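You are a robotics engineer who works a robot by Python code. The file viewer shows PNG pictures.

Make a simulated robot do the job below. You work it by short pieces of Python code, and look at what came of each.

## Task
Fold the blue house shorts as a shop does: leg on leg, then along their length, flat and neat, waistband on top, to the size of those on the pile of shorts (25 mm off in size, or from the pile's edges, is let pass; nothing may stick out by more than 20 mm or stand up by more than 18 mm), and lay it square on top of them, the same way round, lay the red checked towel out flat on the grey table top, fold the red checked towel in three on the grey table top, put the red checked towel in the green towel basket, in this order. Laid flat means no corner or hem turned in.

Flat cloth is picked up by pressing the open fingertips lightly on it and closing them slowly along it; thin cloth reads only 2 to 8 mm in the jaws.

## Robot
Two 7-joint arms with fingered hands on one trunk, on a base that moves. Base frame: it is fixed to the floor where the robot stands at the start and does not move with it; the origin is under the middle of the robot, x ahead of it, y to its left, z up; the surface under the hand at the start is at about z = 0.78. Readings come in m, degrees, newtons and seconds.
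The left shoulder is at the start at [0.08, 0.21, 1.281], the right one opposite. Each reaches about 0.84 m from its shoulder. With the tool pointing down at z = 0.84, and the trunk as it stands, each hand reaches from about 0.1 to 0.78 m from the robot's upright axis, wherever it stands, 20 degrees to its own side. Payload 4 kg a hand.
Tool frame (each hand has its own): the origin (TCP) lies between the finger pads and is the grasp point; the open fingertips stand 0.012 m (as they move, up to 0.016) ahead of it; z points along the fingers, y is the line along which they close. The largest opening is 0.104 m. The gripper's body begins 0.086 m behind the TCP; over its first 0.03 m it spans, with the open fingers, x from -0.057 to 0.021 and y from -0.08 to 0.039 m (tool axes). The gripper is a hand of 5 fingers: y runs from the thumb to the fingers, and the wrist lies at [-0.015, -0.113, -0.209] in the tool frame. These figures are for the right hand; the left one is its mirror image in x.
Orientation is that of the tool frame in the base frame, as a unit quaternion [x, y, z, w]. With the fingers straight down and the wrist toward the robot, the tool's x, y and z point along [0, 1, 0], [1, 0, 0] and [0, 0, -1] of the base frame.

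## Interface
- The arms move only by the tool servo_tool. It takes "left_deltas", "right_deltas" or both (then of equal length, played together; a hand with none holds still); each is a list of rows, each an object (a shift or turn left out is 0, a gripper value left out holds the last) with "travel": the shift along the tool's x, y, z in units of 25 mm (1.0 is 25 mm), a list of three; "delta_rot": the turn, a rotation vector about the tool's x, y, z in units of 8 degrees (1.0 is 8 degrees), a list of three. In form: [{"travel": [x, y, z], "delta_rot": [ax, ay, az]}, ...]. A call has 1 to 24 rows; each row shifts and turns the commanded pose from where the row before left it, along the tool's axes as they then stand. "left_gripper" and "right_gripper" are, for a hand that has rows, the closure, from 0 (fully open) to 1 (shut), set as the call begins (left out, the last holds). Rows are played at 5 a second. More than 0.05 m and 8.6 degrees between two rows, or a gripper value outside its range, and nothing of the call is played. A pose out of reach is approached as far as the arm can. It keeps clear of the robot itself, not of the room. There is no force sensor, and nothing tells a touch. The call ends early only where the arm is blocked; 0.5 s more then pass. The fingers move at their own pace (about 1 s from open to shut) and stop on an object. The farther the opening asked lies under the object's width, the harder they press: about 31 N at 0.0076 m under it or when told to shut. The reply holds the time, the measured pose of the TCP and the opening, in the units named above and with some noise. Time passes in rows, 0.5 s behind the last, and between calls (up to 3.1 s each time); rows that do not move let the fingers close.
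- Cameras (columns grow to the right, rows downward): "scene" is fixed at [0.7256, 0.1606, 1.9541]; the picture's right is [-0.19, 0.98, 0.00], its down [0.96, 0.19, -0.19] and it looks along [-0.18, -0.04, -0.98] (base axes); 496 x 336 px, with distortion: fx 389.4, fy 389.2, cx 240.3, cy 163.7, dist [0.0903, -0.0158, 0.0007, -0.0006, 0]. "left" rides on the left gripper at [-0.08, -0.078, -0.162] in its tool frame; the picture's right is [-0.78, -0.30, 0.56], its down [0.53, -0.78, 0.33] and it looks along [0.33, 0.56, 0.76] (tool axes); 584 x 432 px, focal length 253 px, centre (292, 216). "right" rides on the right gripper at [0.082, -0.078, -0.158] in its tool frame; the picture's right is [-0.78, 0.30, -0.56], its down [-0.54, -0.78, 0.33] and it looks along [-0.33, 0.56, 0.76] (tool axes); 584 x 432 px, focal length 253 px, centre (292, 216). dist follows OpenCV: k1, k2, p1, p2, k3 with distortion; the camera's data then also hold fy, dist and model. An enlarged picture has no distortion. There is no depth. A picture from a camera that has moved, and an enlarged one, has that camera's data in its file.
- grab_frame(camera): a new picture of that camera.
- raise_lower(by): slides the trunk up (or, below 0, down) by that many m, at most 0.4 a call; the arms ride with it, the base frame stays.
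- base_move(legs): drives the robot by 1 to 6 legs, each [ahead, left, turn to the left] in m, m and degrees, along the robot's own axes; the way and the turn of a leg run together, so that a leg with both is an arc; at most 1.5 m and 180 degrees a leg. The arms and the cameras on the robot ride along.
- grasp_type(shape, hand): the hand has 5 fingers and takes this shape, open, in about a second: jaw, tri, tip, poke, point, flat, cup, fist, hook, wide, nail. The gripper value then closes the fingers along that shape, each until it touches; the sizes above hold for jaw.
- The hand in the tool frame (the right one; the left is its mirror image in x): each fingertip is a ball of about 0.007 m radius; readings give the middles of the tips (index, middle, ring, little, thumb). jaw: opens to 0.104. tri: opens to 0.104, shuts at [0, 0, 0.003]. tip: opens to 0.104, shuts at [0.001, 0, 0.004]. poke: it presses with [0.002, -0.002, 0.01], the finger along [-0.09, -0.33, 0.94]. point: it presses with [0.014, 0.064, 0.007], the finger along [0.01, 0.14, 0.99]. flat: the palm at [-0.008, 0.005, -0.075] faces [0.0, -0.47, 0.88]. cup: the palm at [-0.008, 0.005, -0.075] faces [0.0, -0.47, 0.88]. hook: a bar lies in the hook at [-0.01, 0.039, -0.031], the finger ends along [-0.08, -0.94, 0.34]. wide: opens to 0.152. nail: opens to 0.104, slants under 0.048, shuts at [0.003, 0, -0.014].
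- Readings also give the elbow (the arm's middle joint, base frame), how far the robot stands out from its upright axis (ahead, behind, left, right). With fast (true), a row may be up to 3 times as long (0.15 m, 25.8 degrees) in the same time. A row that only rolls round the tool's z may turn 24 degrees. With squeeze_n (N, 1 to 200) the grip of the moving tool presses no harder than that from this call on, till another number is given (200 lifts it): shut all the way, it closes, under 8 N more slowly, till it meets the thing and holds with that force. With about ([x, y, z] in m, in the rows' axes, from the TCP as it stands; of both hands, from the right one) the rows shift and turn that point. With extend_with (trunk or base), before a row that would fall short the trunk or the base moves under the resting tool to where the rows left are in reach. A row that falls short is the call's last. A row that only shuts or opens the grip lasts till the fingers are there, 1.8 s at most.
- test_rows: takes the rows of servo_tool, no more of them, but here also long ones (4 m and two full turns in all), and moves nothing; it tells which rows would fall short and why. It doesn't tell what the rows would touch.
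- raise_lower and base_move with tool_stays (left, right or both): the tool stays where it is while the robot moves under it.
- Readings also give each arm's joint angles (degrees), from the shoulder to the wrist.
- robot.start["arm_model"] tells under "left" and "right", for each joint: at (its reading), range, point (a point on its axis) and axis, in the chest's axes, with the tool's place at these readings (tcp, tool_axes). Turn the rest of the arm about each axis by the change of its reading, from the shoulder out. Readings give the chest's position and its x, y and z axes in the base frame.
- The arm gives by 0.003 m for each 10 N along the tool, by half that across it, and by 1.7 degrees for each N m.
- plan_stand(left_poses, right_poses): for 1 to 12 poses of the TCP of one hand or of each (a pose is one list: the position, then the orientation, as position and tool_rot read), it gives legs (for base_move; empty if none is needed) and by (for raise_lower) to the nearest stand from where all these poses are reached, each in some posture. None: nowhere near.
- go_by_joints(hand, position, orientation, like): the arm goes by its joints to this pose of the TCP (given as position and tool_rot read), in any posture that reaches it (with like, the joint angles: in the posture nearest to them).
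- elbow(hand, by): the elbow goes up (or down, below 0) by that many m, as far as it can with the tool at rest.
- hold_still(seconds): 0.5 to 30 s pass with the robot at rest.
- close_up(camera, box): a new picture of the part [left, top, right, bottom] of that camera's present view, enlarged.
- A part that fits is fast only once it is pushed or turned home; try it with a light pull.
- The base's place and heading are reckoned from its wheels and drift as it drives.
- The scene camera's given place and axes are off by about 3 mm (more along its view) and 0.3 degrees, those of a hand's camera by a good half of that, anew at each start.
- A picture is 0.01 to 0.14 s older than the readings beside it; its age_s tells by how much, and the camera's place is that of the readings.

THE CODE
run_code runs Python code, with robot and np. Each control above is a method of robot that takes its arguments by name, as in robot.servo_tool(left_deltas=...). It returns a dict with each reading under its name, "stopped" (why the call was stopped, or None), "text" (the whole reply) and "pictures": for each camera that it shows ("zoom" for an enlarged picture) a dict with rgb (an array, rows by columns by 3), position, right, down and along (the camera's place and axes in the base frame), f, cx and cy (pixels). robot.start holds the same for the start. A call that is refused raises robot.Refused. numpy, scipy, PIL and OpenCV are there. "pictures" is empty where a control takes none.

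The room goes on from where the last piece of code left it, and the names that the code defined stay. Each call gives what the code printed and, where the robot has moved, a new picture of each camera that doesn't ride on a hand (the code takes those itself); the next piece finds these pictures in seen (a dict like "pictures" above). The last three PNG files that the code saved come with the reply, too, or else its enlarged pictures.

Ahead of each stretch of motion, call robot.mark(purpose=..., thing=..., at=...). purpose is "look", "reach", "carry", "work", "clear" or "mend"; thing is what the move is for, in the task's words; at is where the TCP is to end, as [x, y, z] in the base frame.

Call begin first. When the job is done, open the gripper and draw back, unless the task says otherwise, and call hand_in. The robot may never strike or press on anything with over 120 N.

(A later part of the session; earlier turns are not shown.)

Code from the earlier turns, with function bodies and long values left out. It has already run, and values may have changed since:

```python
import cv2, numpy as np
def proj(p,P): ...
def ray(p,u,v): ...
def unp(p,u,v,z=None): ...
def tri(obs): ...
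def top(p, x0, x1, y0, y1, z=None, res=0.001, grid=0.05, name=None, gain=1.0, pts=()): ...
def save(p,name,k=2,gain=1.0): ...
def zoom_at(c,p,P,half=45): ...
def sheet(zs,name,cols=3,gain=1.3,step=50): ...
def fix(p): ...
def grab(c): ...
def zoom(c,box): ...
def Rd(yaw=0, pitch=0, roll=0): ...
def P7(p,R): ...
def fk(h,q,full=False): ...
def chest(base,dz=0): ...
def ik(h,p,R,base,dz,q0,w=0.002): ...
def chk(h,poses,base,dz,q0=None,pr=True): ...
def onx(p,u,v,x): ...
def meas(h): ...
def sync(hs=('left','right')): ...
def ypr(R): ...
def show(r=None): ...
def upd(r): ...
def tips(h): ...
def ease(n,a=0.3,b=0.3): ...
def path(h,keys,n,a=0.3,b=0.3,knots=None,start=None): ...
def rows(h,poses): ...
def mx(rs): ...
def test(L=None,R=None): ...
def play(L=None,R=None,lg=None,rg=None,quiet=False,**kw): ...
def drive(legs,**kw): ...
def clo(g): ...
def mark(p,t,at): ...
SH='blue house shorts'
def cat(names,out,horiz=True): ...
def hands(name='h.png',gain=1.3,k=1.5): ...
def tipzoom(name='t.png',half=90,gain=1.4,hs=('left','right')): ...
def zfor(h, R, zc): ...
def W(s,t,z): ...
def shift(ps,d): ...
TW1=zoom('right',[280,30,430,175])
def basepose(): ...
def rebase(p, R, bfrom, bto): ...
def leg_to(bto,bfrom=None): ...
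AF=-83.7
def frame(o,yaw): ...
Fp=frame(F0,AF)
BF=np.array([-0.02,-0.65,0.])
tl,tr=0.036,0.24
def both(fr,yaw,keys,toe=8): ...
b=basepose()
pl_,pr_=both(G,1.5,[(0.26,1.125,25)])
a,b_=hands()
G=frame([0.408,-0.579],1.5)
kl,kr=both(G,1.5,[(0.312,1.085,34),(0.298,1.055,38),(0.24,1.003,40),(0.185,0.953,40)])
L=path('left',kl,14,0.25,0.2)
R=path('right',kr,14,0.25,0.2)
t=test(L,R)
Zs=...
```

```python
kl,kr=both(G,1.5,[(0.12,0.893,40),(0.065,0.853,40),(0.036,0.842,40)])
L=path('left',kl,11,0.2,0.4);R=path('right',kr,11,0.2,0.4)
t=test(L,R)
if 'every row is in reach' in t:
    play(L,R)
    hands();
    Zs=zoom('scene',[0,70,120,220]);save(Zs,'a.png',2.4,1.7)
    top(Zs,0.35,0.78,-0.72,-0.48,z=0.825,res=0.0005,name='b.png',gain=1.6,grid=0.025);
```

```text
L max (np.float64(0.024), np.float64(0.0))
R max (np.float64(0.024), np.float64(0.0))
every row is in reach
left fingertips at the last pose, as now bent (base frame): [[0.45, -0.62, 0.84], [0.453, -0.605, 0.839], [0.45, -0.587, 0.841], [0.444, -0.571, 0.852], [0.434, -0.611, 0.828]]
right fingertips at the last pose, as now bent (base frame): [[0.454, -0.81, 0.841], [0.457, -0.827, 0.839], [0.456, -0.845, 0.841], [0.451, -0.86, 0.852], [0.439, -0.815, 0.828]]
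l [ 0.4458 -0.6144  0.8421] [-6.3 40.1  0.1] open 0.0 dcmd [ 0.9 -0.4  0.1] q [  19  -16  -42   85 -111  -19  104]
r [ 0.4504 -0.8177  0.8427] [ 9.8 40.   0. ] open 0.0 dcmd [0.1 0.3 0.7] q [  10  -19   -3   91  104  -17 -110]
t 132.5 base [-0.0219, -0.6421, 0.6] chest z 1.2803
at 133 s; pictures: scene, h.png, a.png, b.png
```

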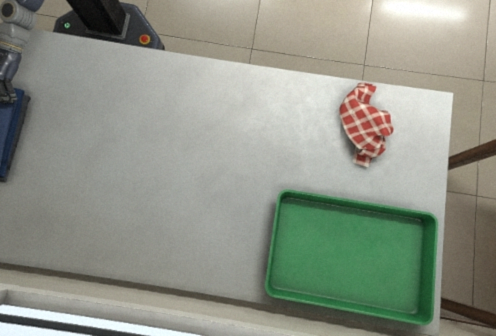

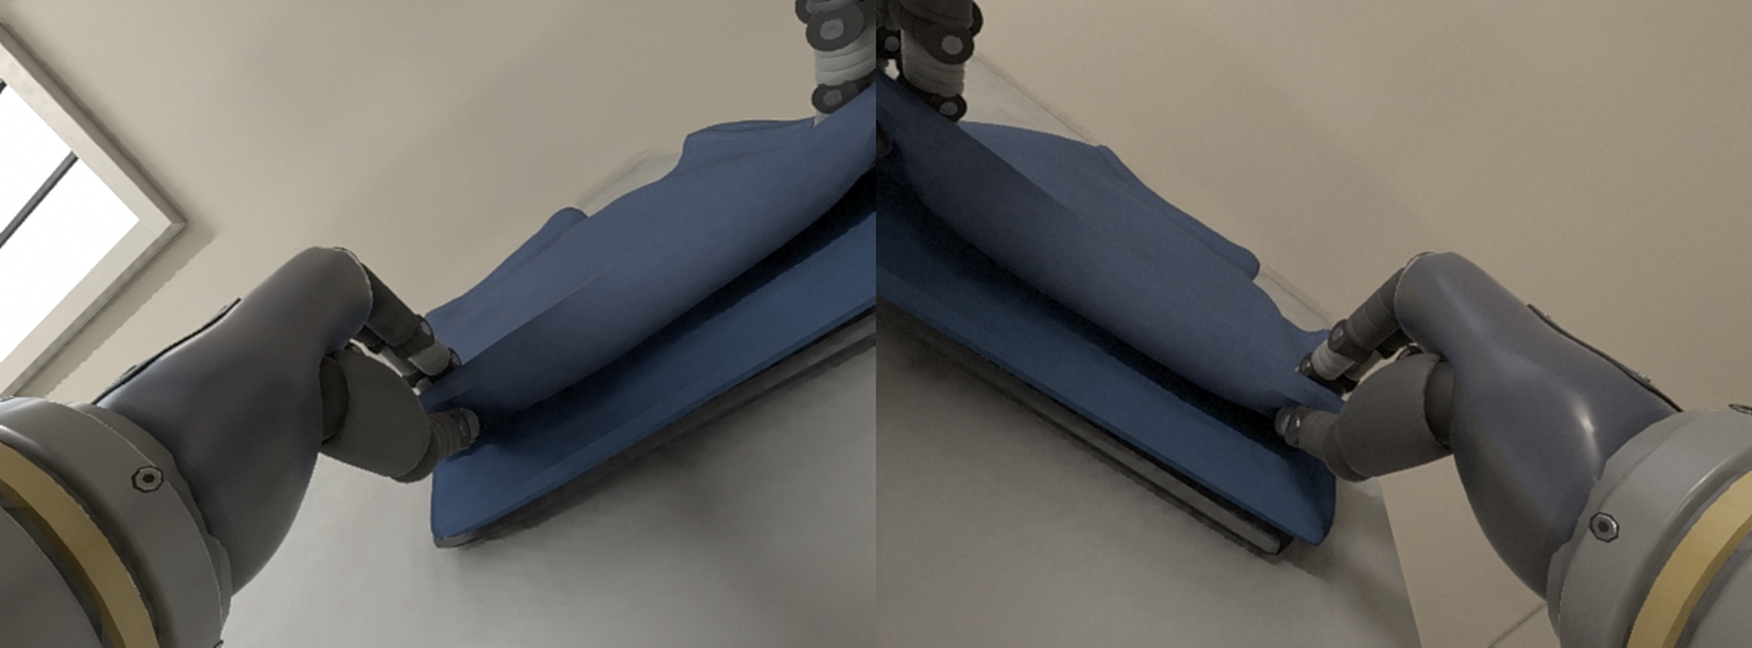

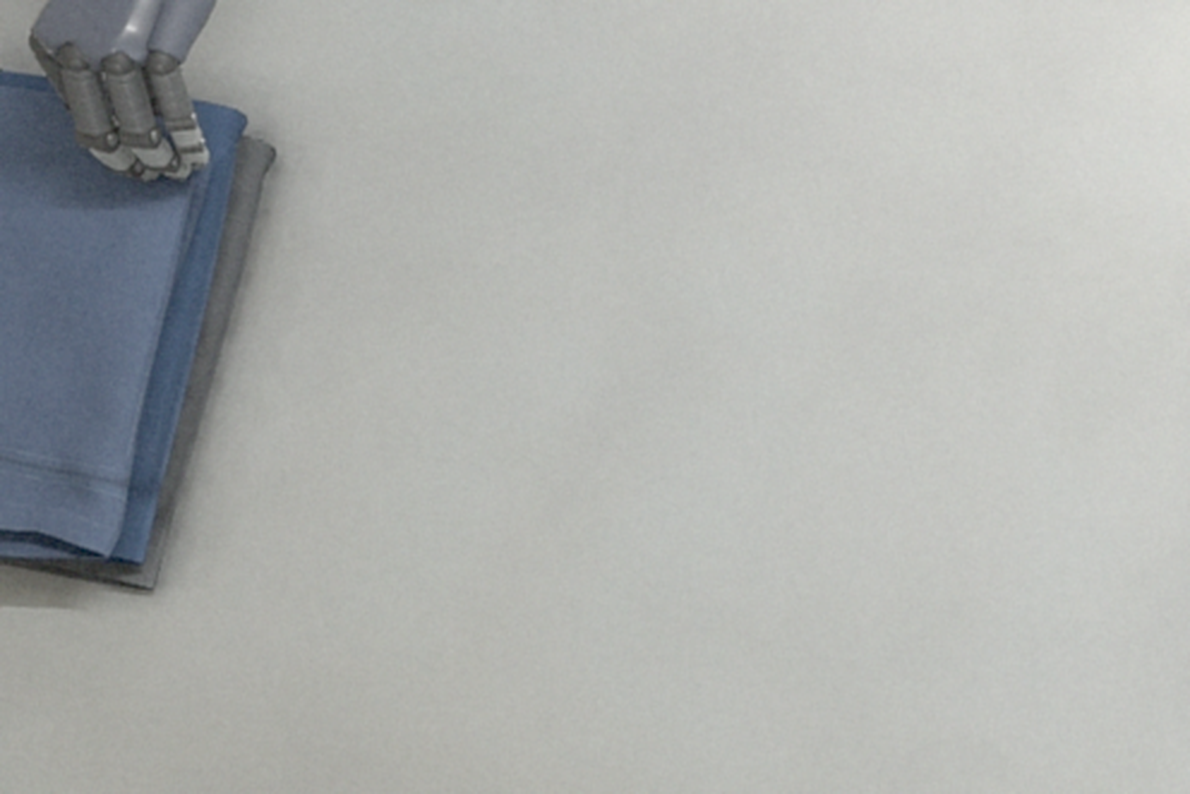

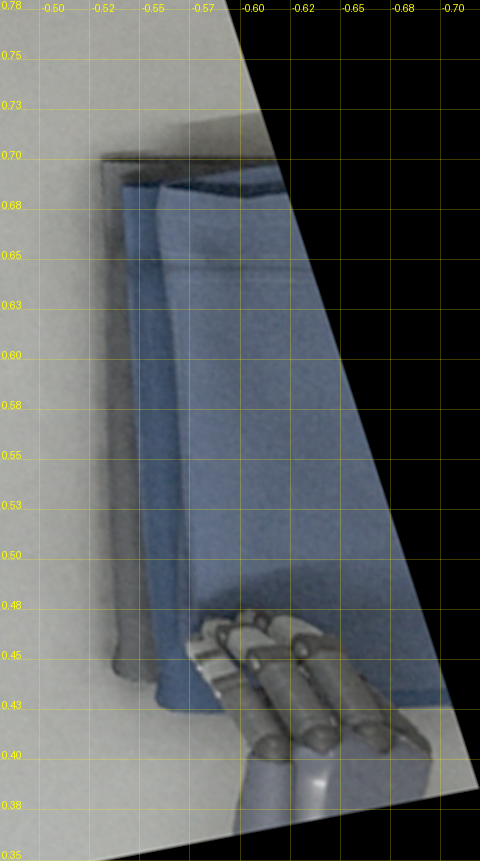

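```python
G=frame([0.408,-0.572],1.5)
kl,kr=both(G,1.5,[(0.026,0.841,42)])
play(path('left',kl,3,0.3,0.3),path('right',kr,3,0.3,0.3),quiet=True)
mark('clear',SH,G(-0.03,tr,0.90))
kl,kr=both(G,1.5,[(0.018,0.843,42),(-0.015,0.853,38),(-0.02,0.915,18)])
L=path('left',kl,10,0.5,0.3,knots=[0,0.08,0.4,1]);R=path('right',kr,10,0.5,0.3,knots=[0,0.08,0.4,1])
t=test(L,R)
if 'every row is in reach' in t:
    play(L,R,lg=clo(0.034),rg=clo(0.034))
    a,b_=hands();
    Zs=zoom('scene',[0,70,120,220]);save(Zs,'a.png',2.4,1.7)
    top(a,0.35,0.78,-0.92,-0.5,z=0.828,res=0.0006,name='a1.png',gain=1.5);top(b_,0.35,0.78,-0.92,-0.5,z=0.828,res=0.0006,name='a2.png',gain=1.5)
    cat(['a1.png','a2.png'],'b.png')
```

```text
L max (np.float64(0.017), np.float64(5.5))
R max (np.float64(0.017), np.float64(5.5))
every row is in reach
left fingertips at the last pose, as now bent (base frame): [[0.393, -0.614, 0.912], [0.395, -0.599, 0.91], [0.394, -0.581, 0.914], [0.392, -0.566, 0.926], [0.374, -0.606, 0.906]]
right fingertips at the last pose, as now bent (base frame): [[0.397, -0.805, 0.912], [0.399, -0.821, 0.911], [0.399, -0.84, 0.914], [0.399, -0.854, 0.927], [0.379, -0.811, 0.906]]
l [ 0.3895 -0.609   0.9145] [-6.7 18.   0.2] open 0.0355 dcmd [ 0.6 -0.5 -0.5] q [ -3 -12 -32 114 -34 -54  32]
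r [ 0.3944 -0.8116  0.9143] [ 9.4 18.2 -0.1] open 0.033 dcmd [ 0.1  0.8 -0.7] q [ 33 -24 -22 121  16 -48 -30]
t 137.7 base [-0.0219, -0.6421, 0.6] chest z 1.2804
at 138 s; pictures: scene, h.png, a.png, b.png
```

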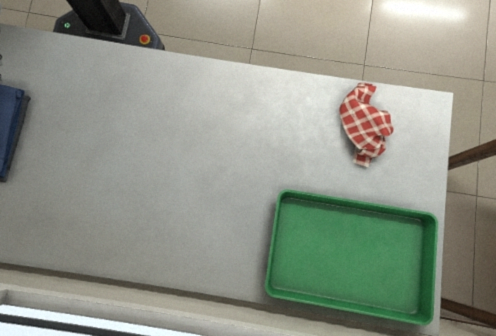

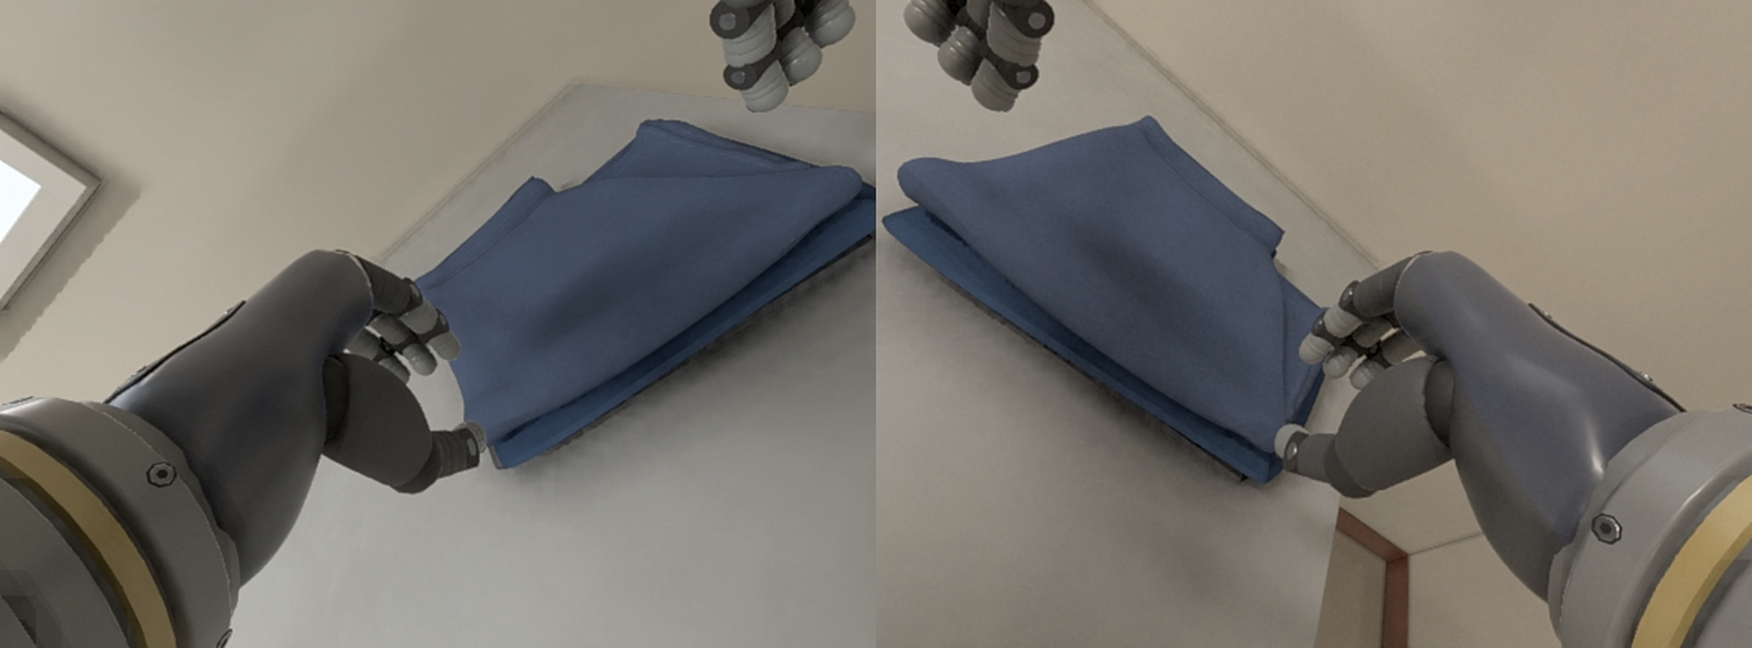

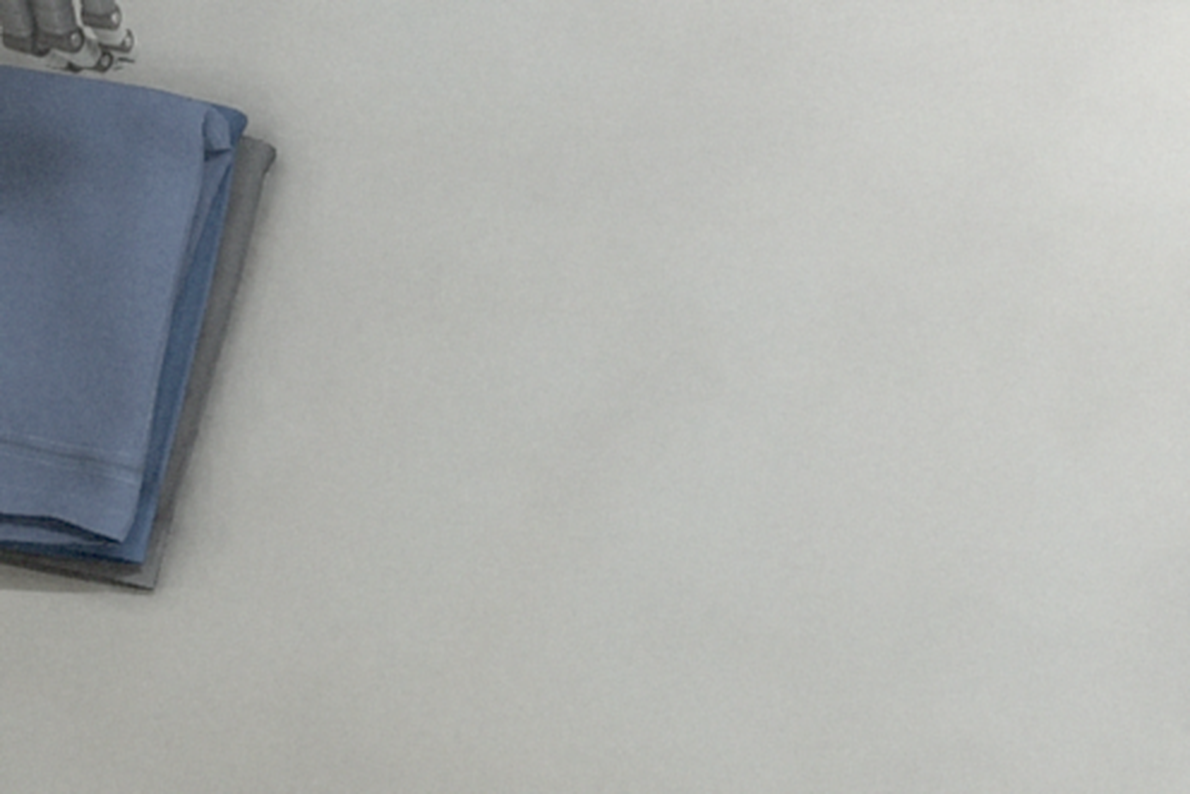

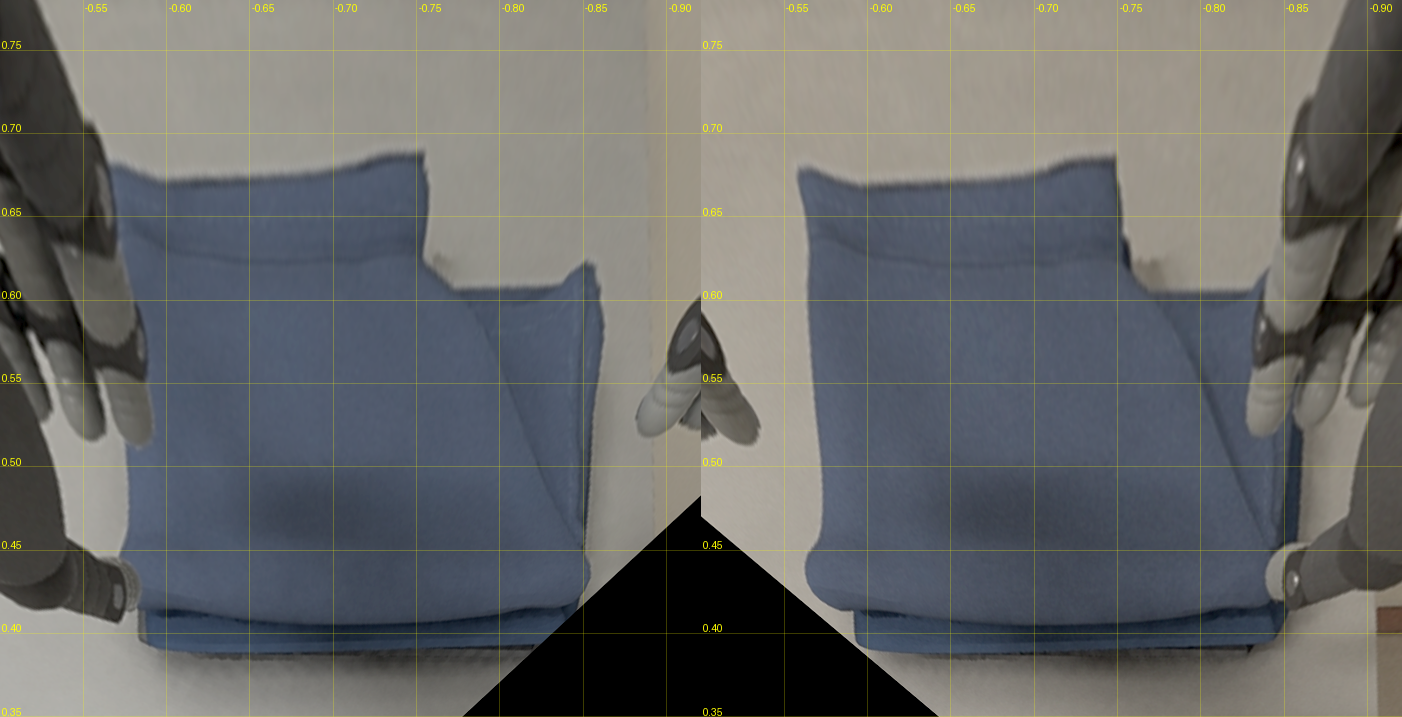

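```python
zl1=zoom('left',[330,60,480,170]);zl2=zoom('left',[464,70,584,160]);zr1=zoom('right',[0,60,200,200]);zr2=zoom('right',[220,130,330,215]);zr3=zoom('right',[200,240,320,330]);zs1=zoom('scene',[0,75,60,115])
sheet([zl1,zl2,zr1,zr2,zr3,zs1],'a.png',cols=3,gain=1.7)
```

```text
at 138 s; pictures: a.png
```

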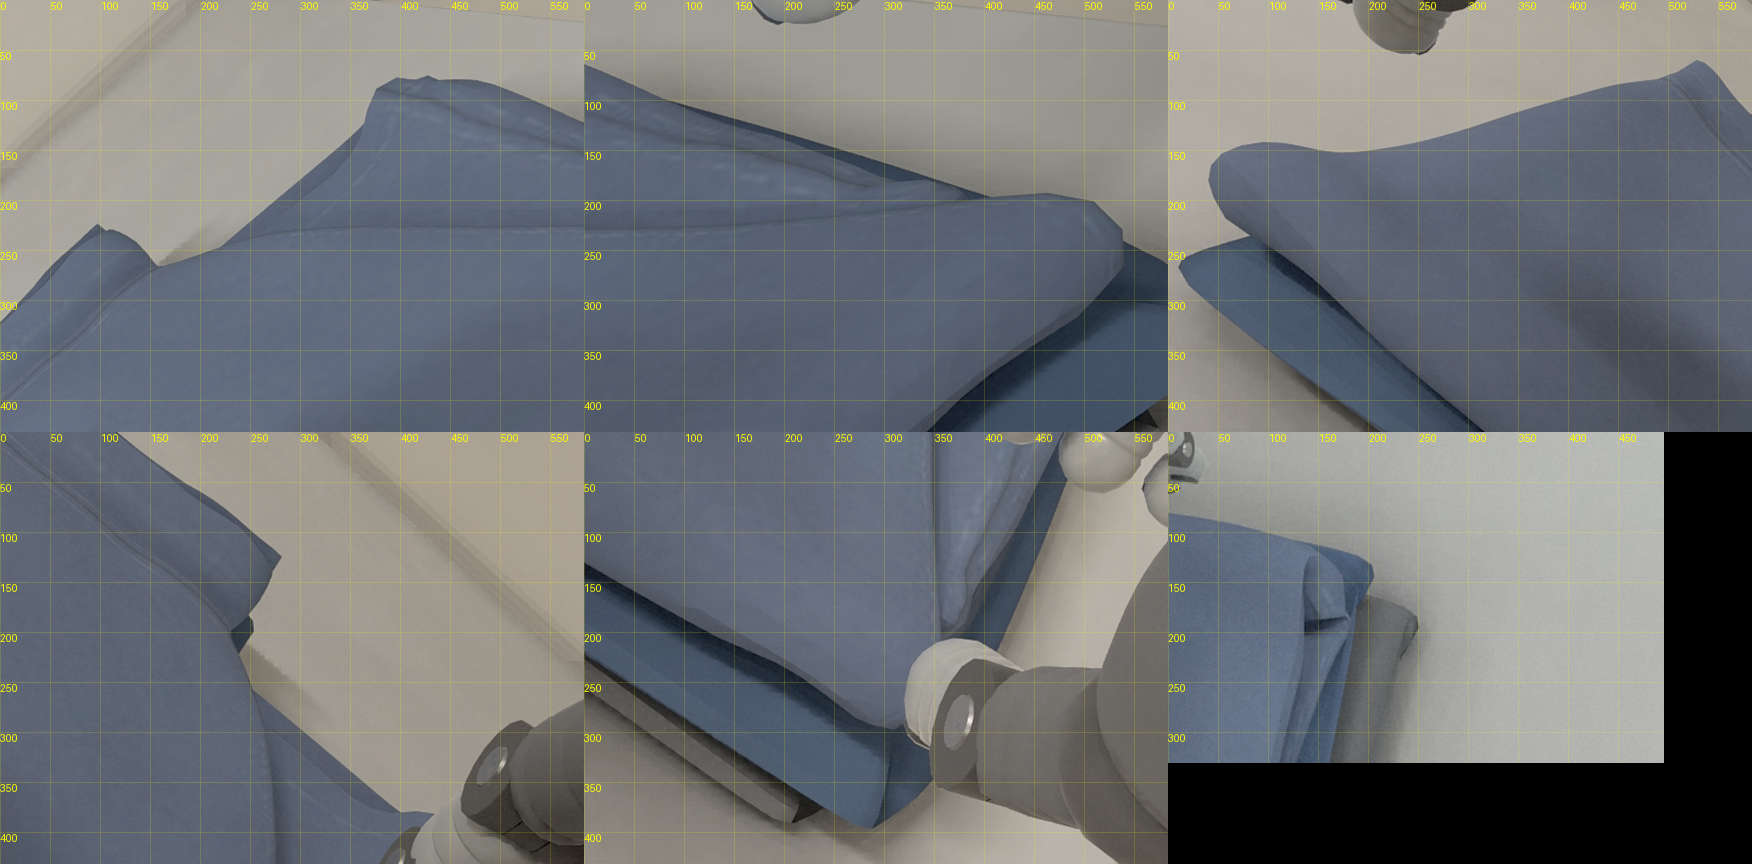

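```python
def ony(p,u,v,y):
    d=ray(p,u,v);return p['position']+d*(y-p['position'][1])/d[1]
print('waist outer',tri([(zl1,98,224),(zr2,281,124)]))
print('notch',tri([(zl1,158,266),(zr2,231,198)]))
Xh,e=tri([(zl1,364,124),(zr2,400,379)]);print('hem base',Xh,e)
print('hem bump',onx(zl1,378,87,Xh[0]),onx(zl1,397,77,Xh[0]),onx(zl1,397,77,Xh[0]-0.01))
for y in(-0.578,-0.585,-0.592):print('left fold',ony(zr1,100,142,y),ony(zr1,175,152,y),'waist left',ony(zr1,529,60,y+0.012),'mid',ony(zr1,350,113,y+0.005))
for y in(-0.835,-0.845):print('right fold',ony(zl2,465,193,y),ony(zl2,509,201,y))
# dense stereo on the top face by plane sweep
A_=zoom('left',[270,60,584,330]);B_=zoom('right',[0,60,314,330])
from scipy.ndimage import gaussian_filter as gf
zsw=np.arange(0.805,0.86,0.001);sc=[]
for z in zsw:
    i1=top(A_,0.38,0.70,-0.88,-0.55,z=z,res=0.001,grid=0).astype(float).mean(2);i2=top(B_,0.38,0.70,-0.88,-0.55,z=z,res=0.001,grid=0).astype(float).mean(2)
    i1=gf(i1,1)-gf(i1,6);i2=gf(i2,1)-gf(i2,6)
    sc.append(gf(i1*i2,8)/np.sqrt(gf(i1*i1,8)*gf(i2*i2,8)+1e-6))
sc=np.array(sc);H=zsw[sc.argmax(0)];C=sc.max(0)
print('y ',np.round(np.arange(-0.55,-0.88,-0.001)[20::25],3))
for i in range(20,320,20):print('%.2f'%(0.70-i*0.001),' '.join('%4d'%round((H[i,j]-0.81)*1000) if C[i,j]>0.6 else '   .' for j in range(20,330,25)))
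```

```text
waist outer (array([ 0.6619, -0.7499,  0.8406]), [2.64963648691857e-05, 2.6496364869063272e-05])
notch (array([ 0.6221, -0.7531,  0.8293]), [7.960773072396109e-05, 7.960773072413337e-05])
hem base [ 0.588  -0.8262  0.8403] [0.00020729566100134624, 0.00020729566100156395]
hem bump [ 0.588  -0.8345  0.8484] [ 0.588  -0.8411  0.8467] [ 0.578  -0.836   0.8527]
left fold [ 0.4293 -0.578   0.8451] [ 0.4522 -0.578   0.836 ] waist left [ 0.6581 -0.566   0.8371] mid [ 0.5292 -0.573   0.8324]
left fold [ 0.4225 -0.585   0.853 ] [ 0.4444 -0.585   0.8442] waist left [ 0.6431 -0.573   0.8448] mid [ 0.5187 -0.58    0.8405]
left fold [ 0.4157 -0.592   0.8609] [ 0.4367 -0.592   0.8525] waist left [ 0.6281 -0.58    0.8525] mid [ 0.5082 -0.587   0.8487]
right fold [ 0.4214 -0.835   0.8505] [ 0.4146 -0.835   0.8509]
right fold [ 0.4315 -0.845   0.8384] [ 0.4244 -0.845   0.8388]
y  [-0.57  -0.595 -0.62  -0.645 -0.67  -0.695 -0.72  -0.745 -0.77  -0.795 -0.82  -0.845 -0.87 ]
0.68    .    5    5    6    6    8   19   29   26    .    .    .    .
0.66    .   34   15   15   16   17   21   30   30   -5   -5    .    .
0.64    .   39   24   23   25    6   28   31   31   -5   -5    .    .
0.62    .   45   34   34   35   17   17    .    .    5    2    .    .
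0.60    .    .   36   34    .    .   24    .   21   16   15    .    .
0.58    .    .   42   45    .    .    .   26   27   25   27    .    .
0.56    .    .    .   49    .    .    .    .   32   30    .    .    4
0.54    .    .    .    .    .   -5    .    .   32   30    .    .   -3
0.52    .    .    .    .    .   24    .   26    .   28    .    .   -2
0.50    .   27   33   -5   27   26   25   27   23   28   25    .   -2
0.48   28   28   35    7    9   26   27    .   27   28   26    .   46
0.46   29   29   34   34   32   30   31   13   48   30    .    .    .
0.44    .   -5   37   -5   39   -5   -5   -5   -5    4    3    .    .
0.42    .   -3   22   13   11    2   -1    0   10   23   14    .    .
0.40    .    .   30   -5    2   27   28   24   19   25   25    .    .
at 138 s; pictures: 343_zoom.png, 344_zoom.png
```

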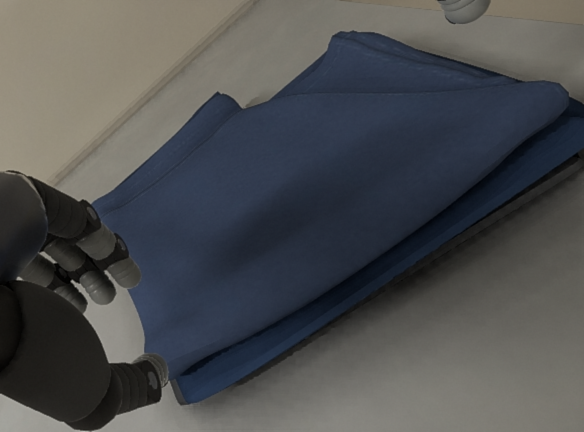

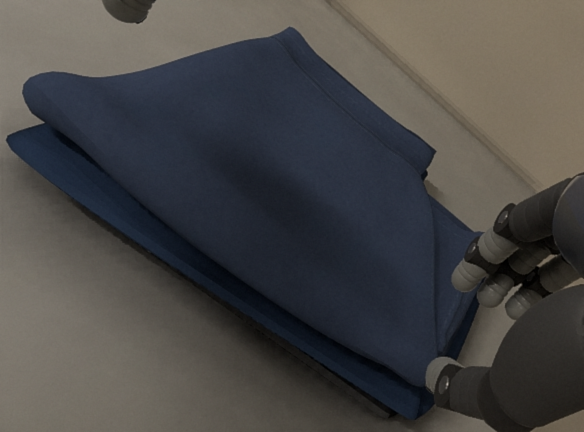

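```python
mark('work',SH,[0.43,-0.82,0.833])
RL=Rd(-6,3);RR=Rd(9,3)
L=path('left',[([0.427,-0.602,0.875],RL),([0.428,-0.601,0.832],RL)],9,0.3,0.4);L+=[L[-1]]*2
R=path('right',[([0.43,-0.819,0.875],RR),([0.431,-0.82,0.832],RR)],9,0.3,0.4);R+=[R[-1]]*2
t=test(L,R)
if 'every row is in reach' in t:
    play(L,R,lg=clo(0.004),rg=clo(0.004))
    tipzoom(half=130)
```

```text
L max (np.float64(0.016), np.float64(3.9))
R max (np.float64(0.016), np.float64(3.9))
every row is in reach
left fingertips at the last pose, as now bent (base frame): [[0.452, -0.61, 0.829], [0.454, -0.593, 0.829], [0.456, -0.577, 0.833], [0.458, -0.562, 0.845], [0.404, -0.599, 0.827]]
right fingertips at the last pose, as now bent (base frame): [[0.454, -0.81, 0.829], [0.457, -0.827, 0.829], [0.459, -0.843, 0.833], [0.463, -0.858, 0.845], [0.407, -0.824, 0.827]]
l [ 0.4294 -0.6013  0.833 ] [-6.   3.3 -0.2] open 0.002 dcmd [ 1.4 -0.3  1. ] q [  0   2 -30  95 -17 -60  28]
r [ 0.4312 -0.8195  0.8326] [ 9.   3.2 -0.1] open 0.005 dcmd [0.2 0.5 0.6] q [ 33  -6 -30 101   6 -57 -15]
t 140.4 base [-0.0219, -0.6421, 0.6] chest z 1.2804
at 140 s; pictures: scene, t.png
```

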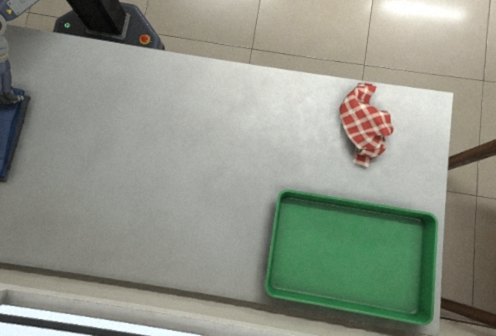

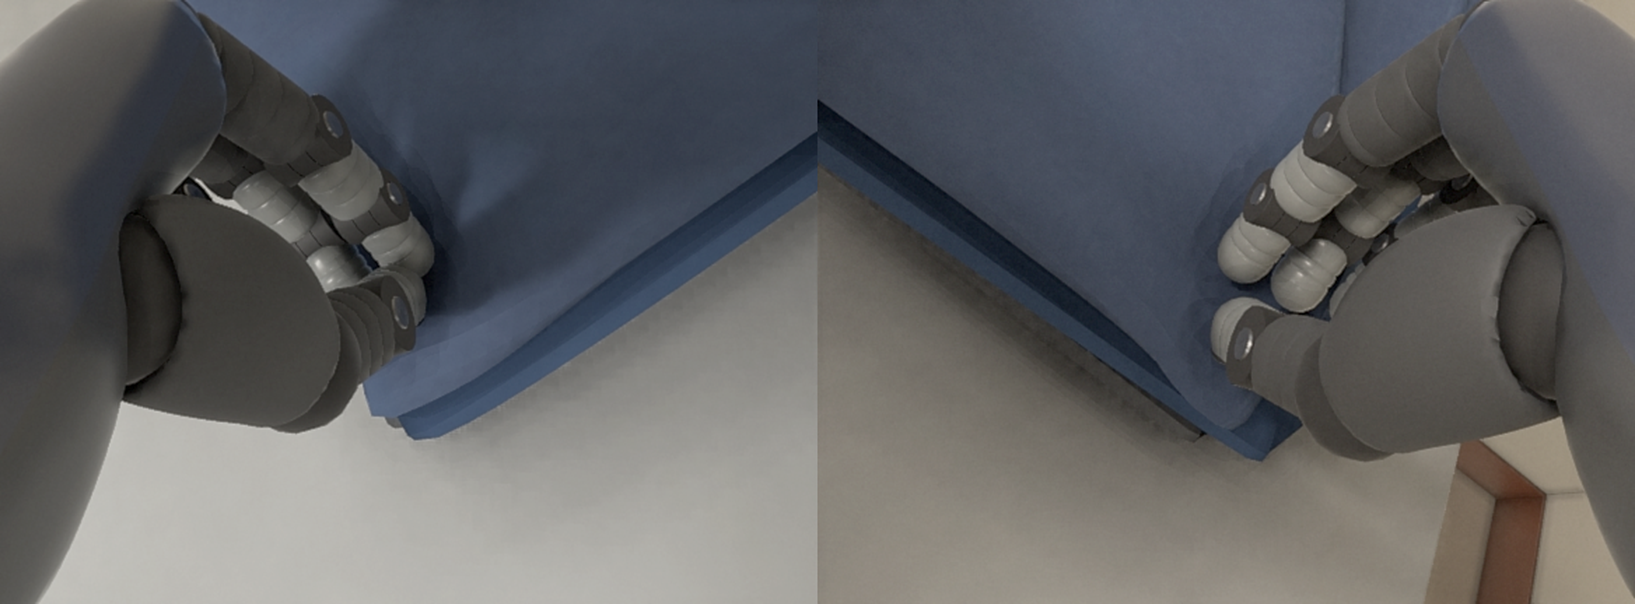

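```python
mark('work',SH,[0.622,-0.787,0.823])
RR2=Rd(59,3)
L=path('left',[([0.428,-0.60,0.865],RL),([0.45,-0.52,0.95],Rd(-22,12))],17,0.25,0.4,knots=[0,0.15,1])
R=path('right',[([0.433,-0.82,0.865],Rd(11,3)),([0.58,-0.795,0.885],Rd(50,3)),([0.622,-0.787,0.86],RR2),([0.622,-0.787,0.8235],RR2)],17,0.2,0.3);
L+=[L[-1]]*2;R+=[R[-1]]*2
t=test(L,R)
if 'every row is in reach' in t:
    play(L,R,rg=0)
    hands();
```

```text
L max (np.float64(0.013), np.float64(1.9))
R max (np.float64(0.027), np.float64(4.8))
every row is in reach
left fingertips at the last pose, as now bent (base frame): [[0.454, -0.528, 0.947], [0.459, -0.512, 0.948], [0.462, -0.496, 0.95], [0.468, -0.481, 0.962], [0.447, -0.519, 0.948]]
right fingertips at the last pose, as now bent (base frame): [[0.621, -0.777, 0.82], [0.636, -0.784, 0.82], [0.651, -0.792, 0.823], [0.665, -0.799, 0.836], [0.617, -0.795, 0.82]]
l [ 0.45   -0.5198  0.9498] [-21.7  12.   -0.3] open 0.0065 dcmd [ 0.   0.2 -0.2] q [ 13   3 -17 114  15 -69 -17]
r [ 0.6237 -0.7854  0.8267] [58.5  2.8 -0.3] open 0.1027 dcmd [1.7 1.6 3.2] q [ 13  50 -28  30  60 -60 -72]
t 144.7 base [-0.0219, -0.6421, 0.6] chest z 1.2809
at 145 s; pictures: scene, h.png
```

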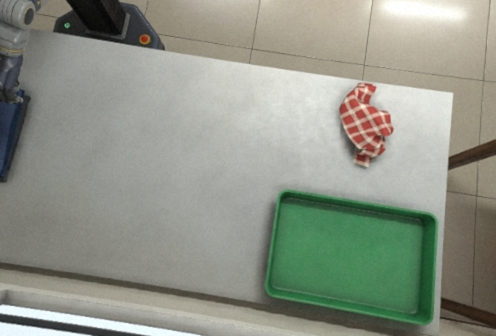

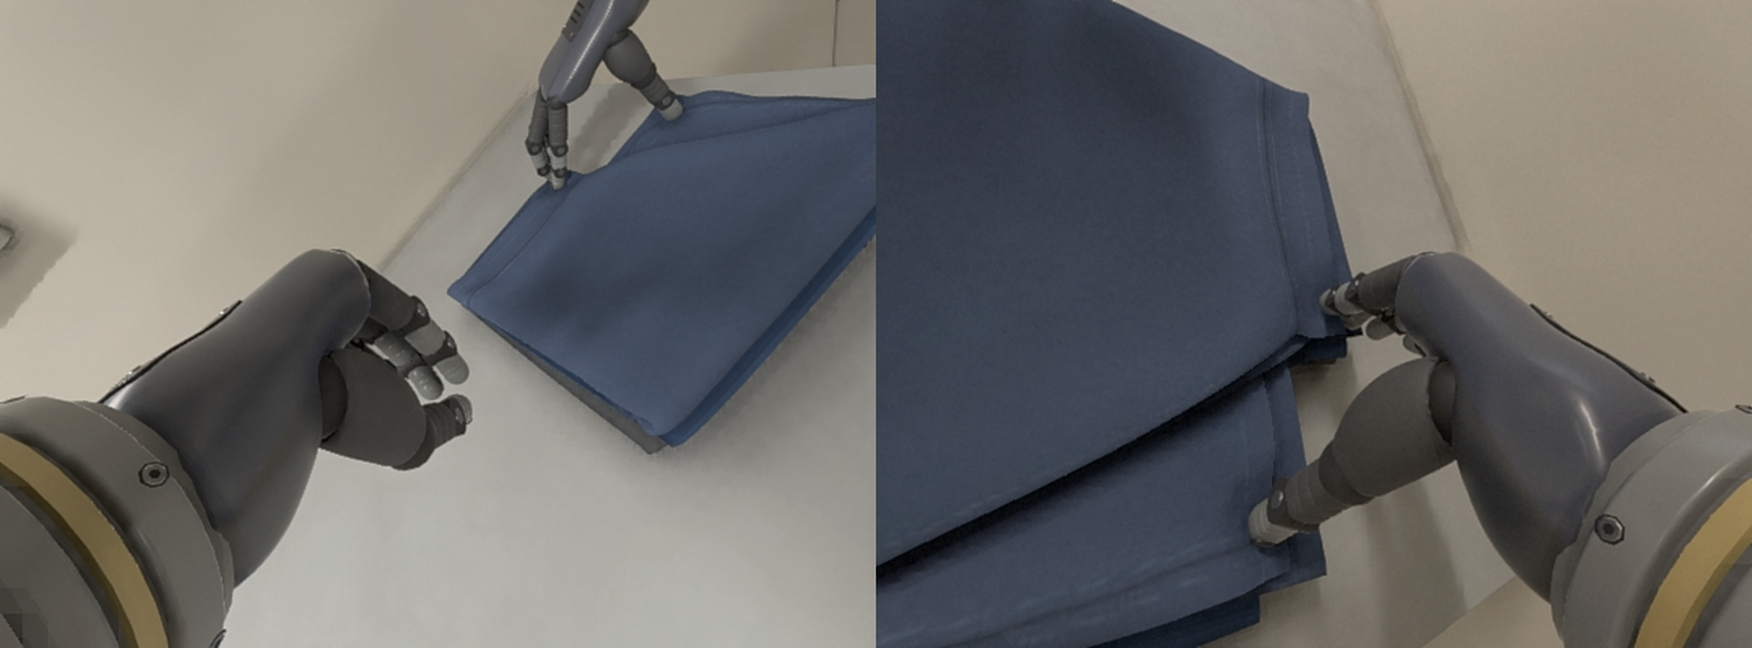

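```python
mark('clear',SH,[0.46,-0.83,0.95])
R=path('right',[([0.621,-0.787,0.862],RR2),([0.54,-0.815,0.935],Rd(40,8)),([0.46,-0.83,0.95],Rd(22,12))],12,0.3,0.3)
play(None,R,rg=clo(0.03))
a,b_=hands()
zl1=zoom('left',[350,30,500,140]);zl2=zoom('left',[290,150,460,310]);zr1=zoom('right',[0,90,200,240]);zr2=zoom('right',[200,130,360,250]);zr3=zoom('right',[130,230,330,380]);zs1=zoom('scene',[0,75,160,190])
sheet([zl1,zl2,zr1,zr2,zr3,zs1],'a.png',cols=3,gain=1.7)
top(a,0.35,0.78,-0.92,-0.5,z=0.83,res=0.0006,name='a1.png',gain=1.5);top(b_,0.35,0.78,-0.92,-0.5,z=0.83,res=0.0006,name='a2.png',gain=1.5)
cat(['a1.png','a2.png'],'b.png')
```

```text
l [ 0.4506 -0.5201  0.9497] [-21.7  12.   -0.3] open 0.0065 dcmd [ 0.6 -0.1 -0.3] q [ 13   3 -17 114  15 -69 -17]
r [ 0.4608 -0.8293  0.9494] [22.  12.   0.1] open 0.0275 dcmd [ 0.8  0.7 -0.6] q [ 38   6 -28 112  26 -73 -28]
t 147.6 base [-0.0219, -0.6421, 0.6] chest z 1.2804
at 148 s; pictures: scene, h.png, a.png, b.png
```

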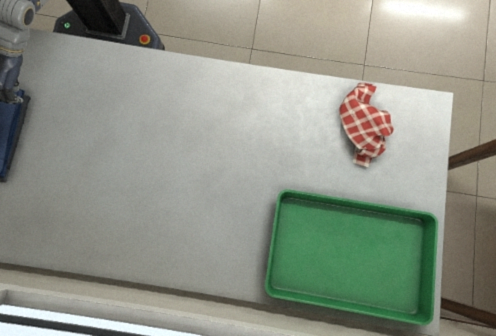

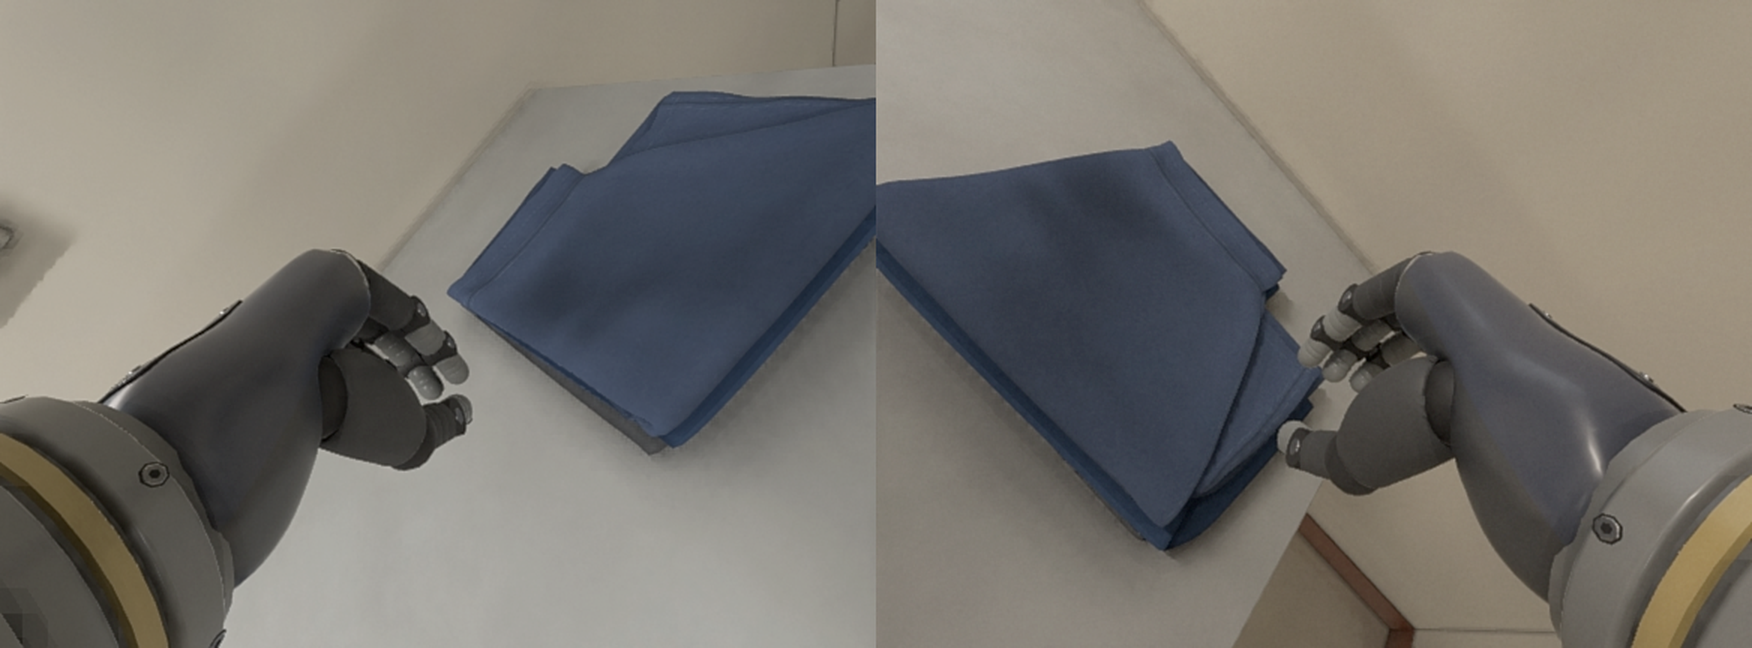

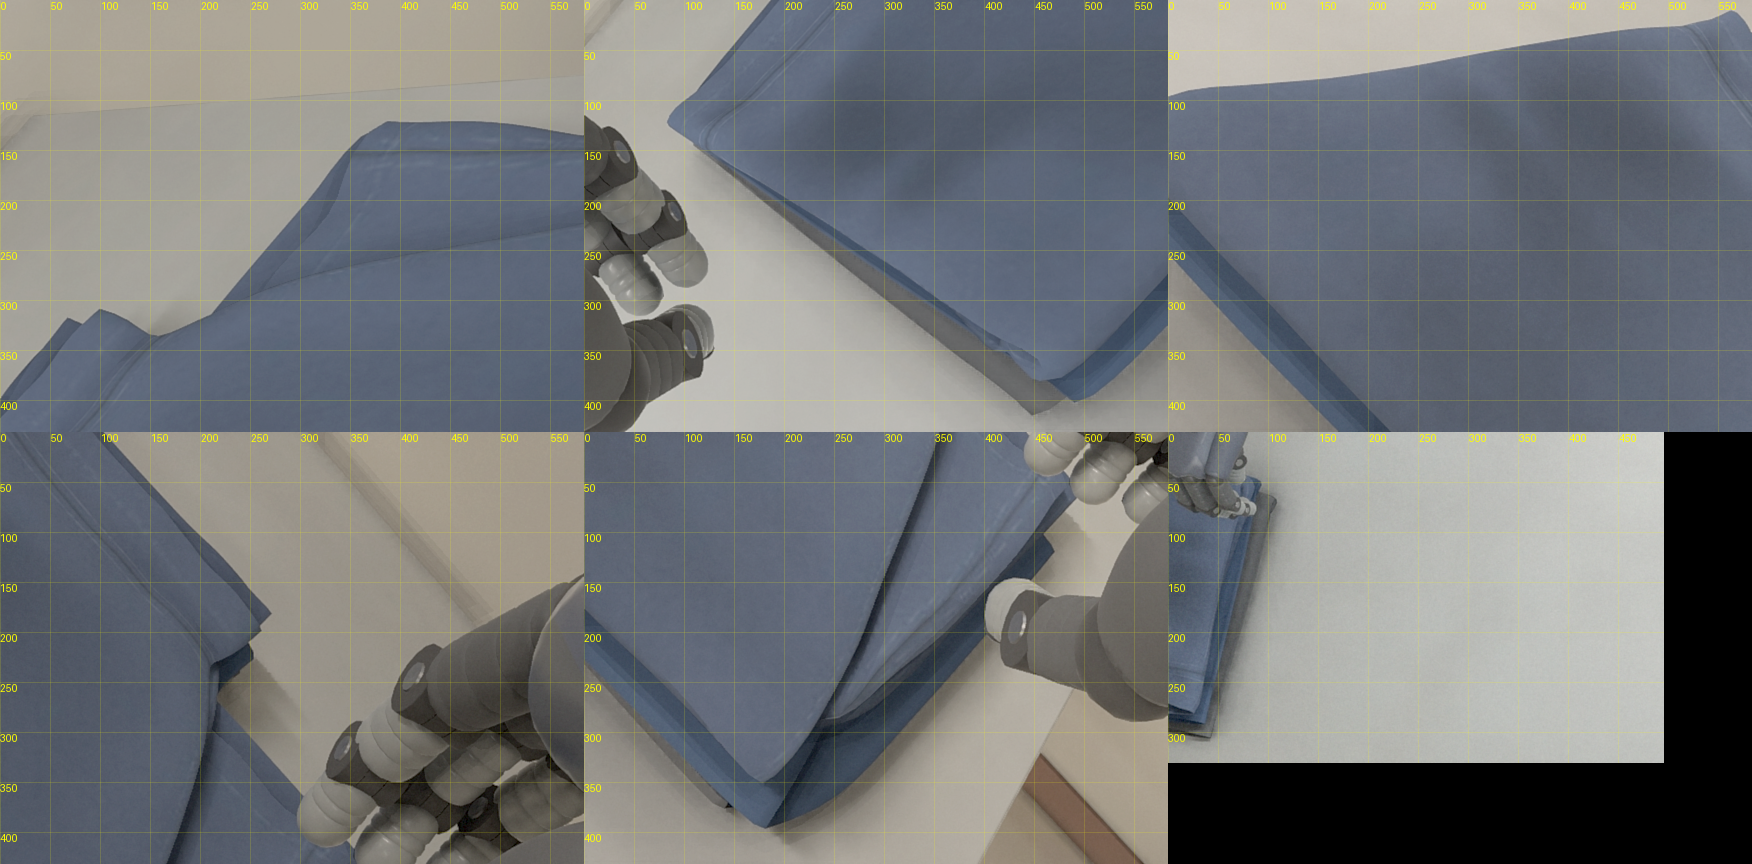

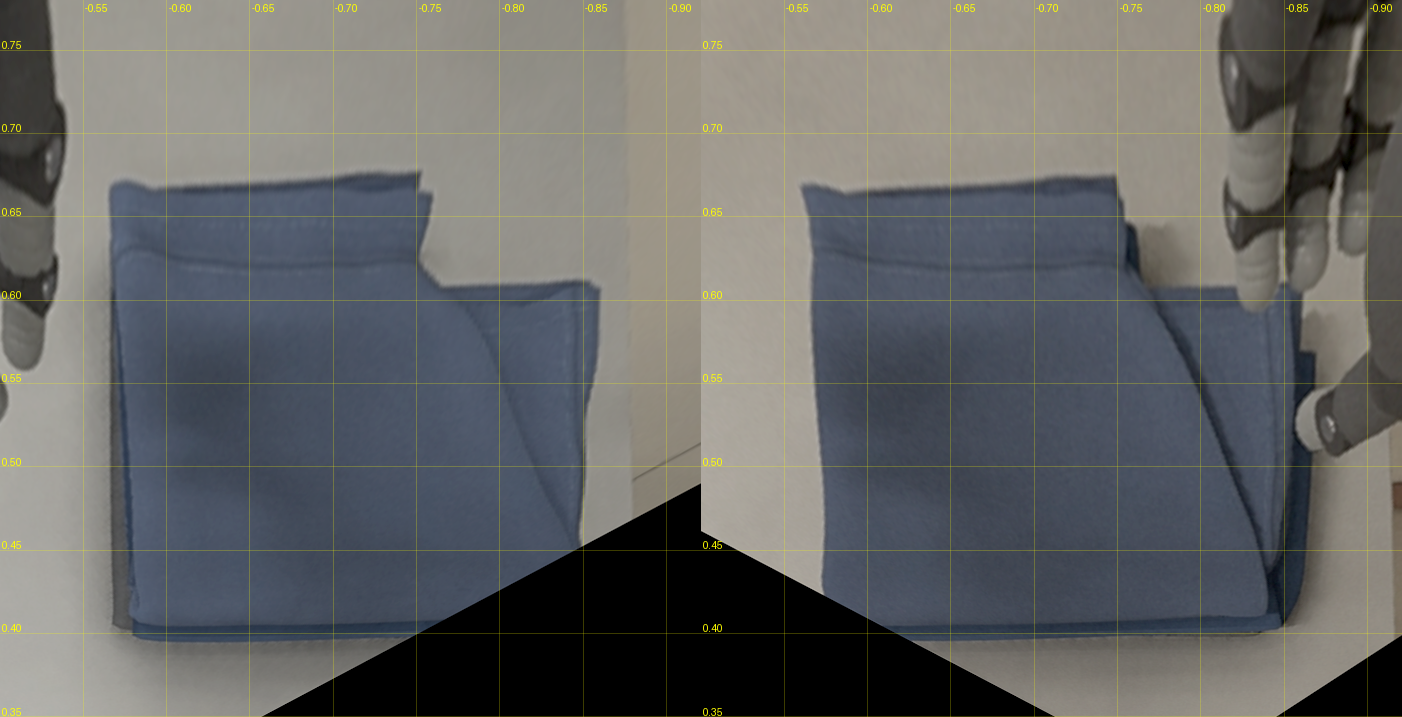

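```python
print('waist outer',tri([(zl1,99,309),(zr2,261,198)]),'lower',tri([(zl1,68,318),(zr2,271,182)]))
print('waist left',tri([(zl2,83,122),(zr1,560,11)]))
print('hem',onx(zl1,388,121,0.60),onx(zl1,360,137,0.60))
T1=zoom('scene',[325,75,408,130]);T2=zoom('scene',[325,120,408,175])
save({'rgb':np.vstack([T1['rgb'],T2['rgb']])},'a.png',2,1.1)
T0=zoom('scene',[295,75,440,175]);top(T0,0.15,0.5,0.35,0.62,z=0.80,res=0.0004,name='b.png',grid=0.025)
save(TW1,'c.png',2,1.2)
```

```text
waist outer (array([ 0.6556, -0.7547,  0.8348]), [0.00045236024472974294, 0.00045236024472964455]) lower (array([ 0.6731, -0.7506,  0.8314]), [0.00010400168482303154, 0.00010400168482315873])
waist left (array([ 0.6584, -0.5656,  0.8359]), [0.0007094585236625775, 0.0007094585236627365])
hem [ 0.6    -0.8547  0.8342] [ 0.6    -0.8413  0.8394]
at 148 s; pictures: a.png, b.png, c.png
```

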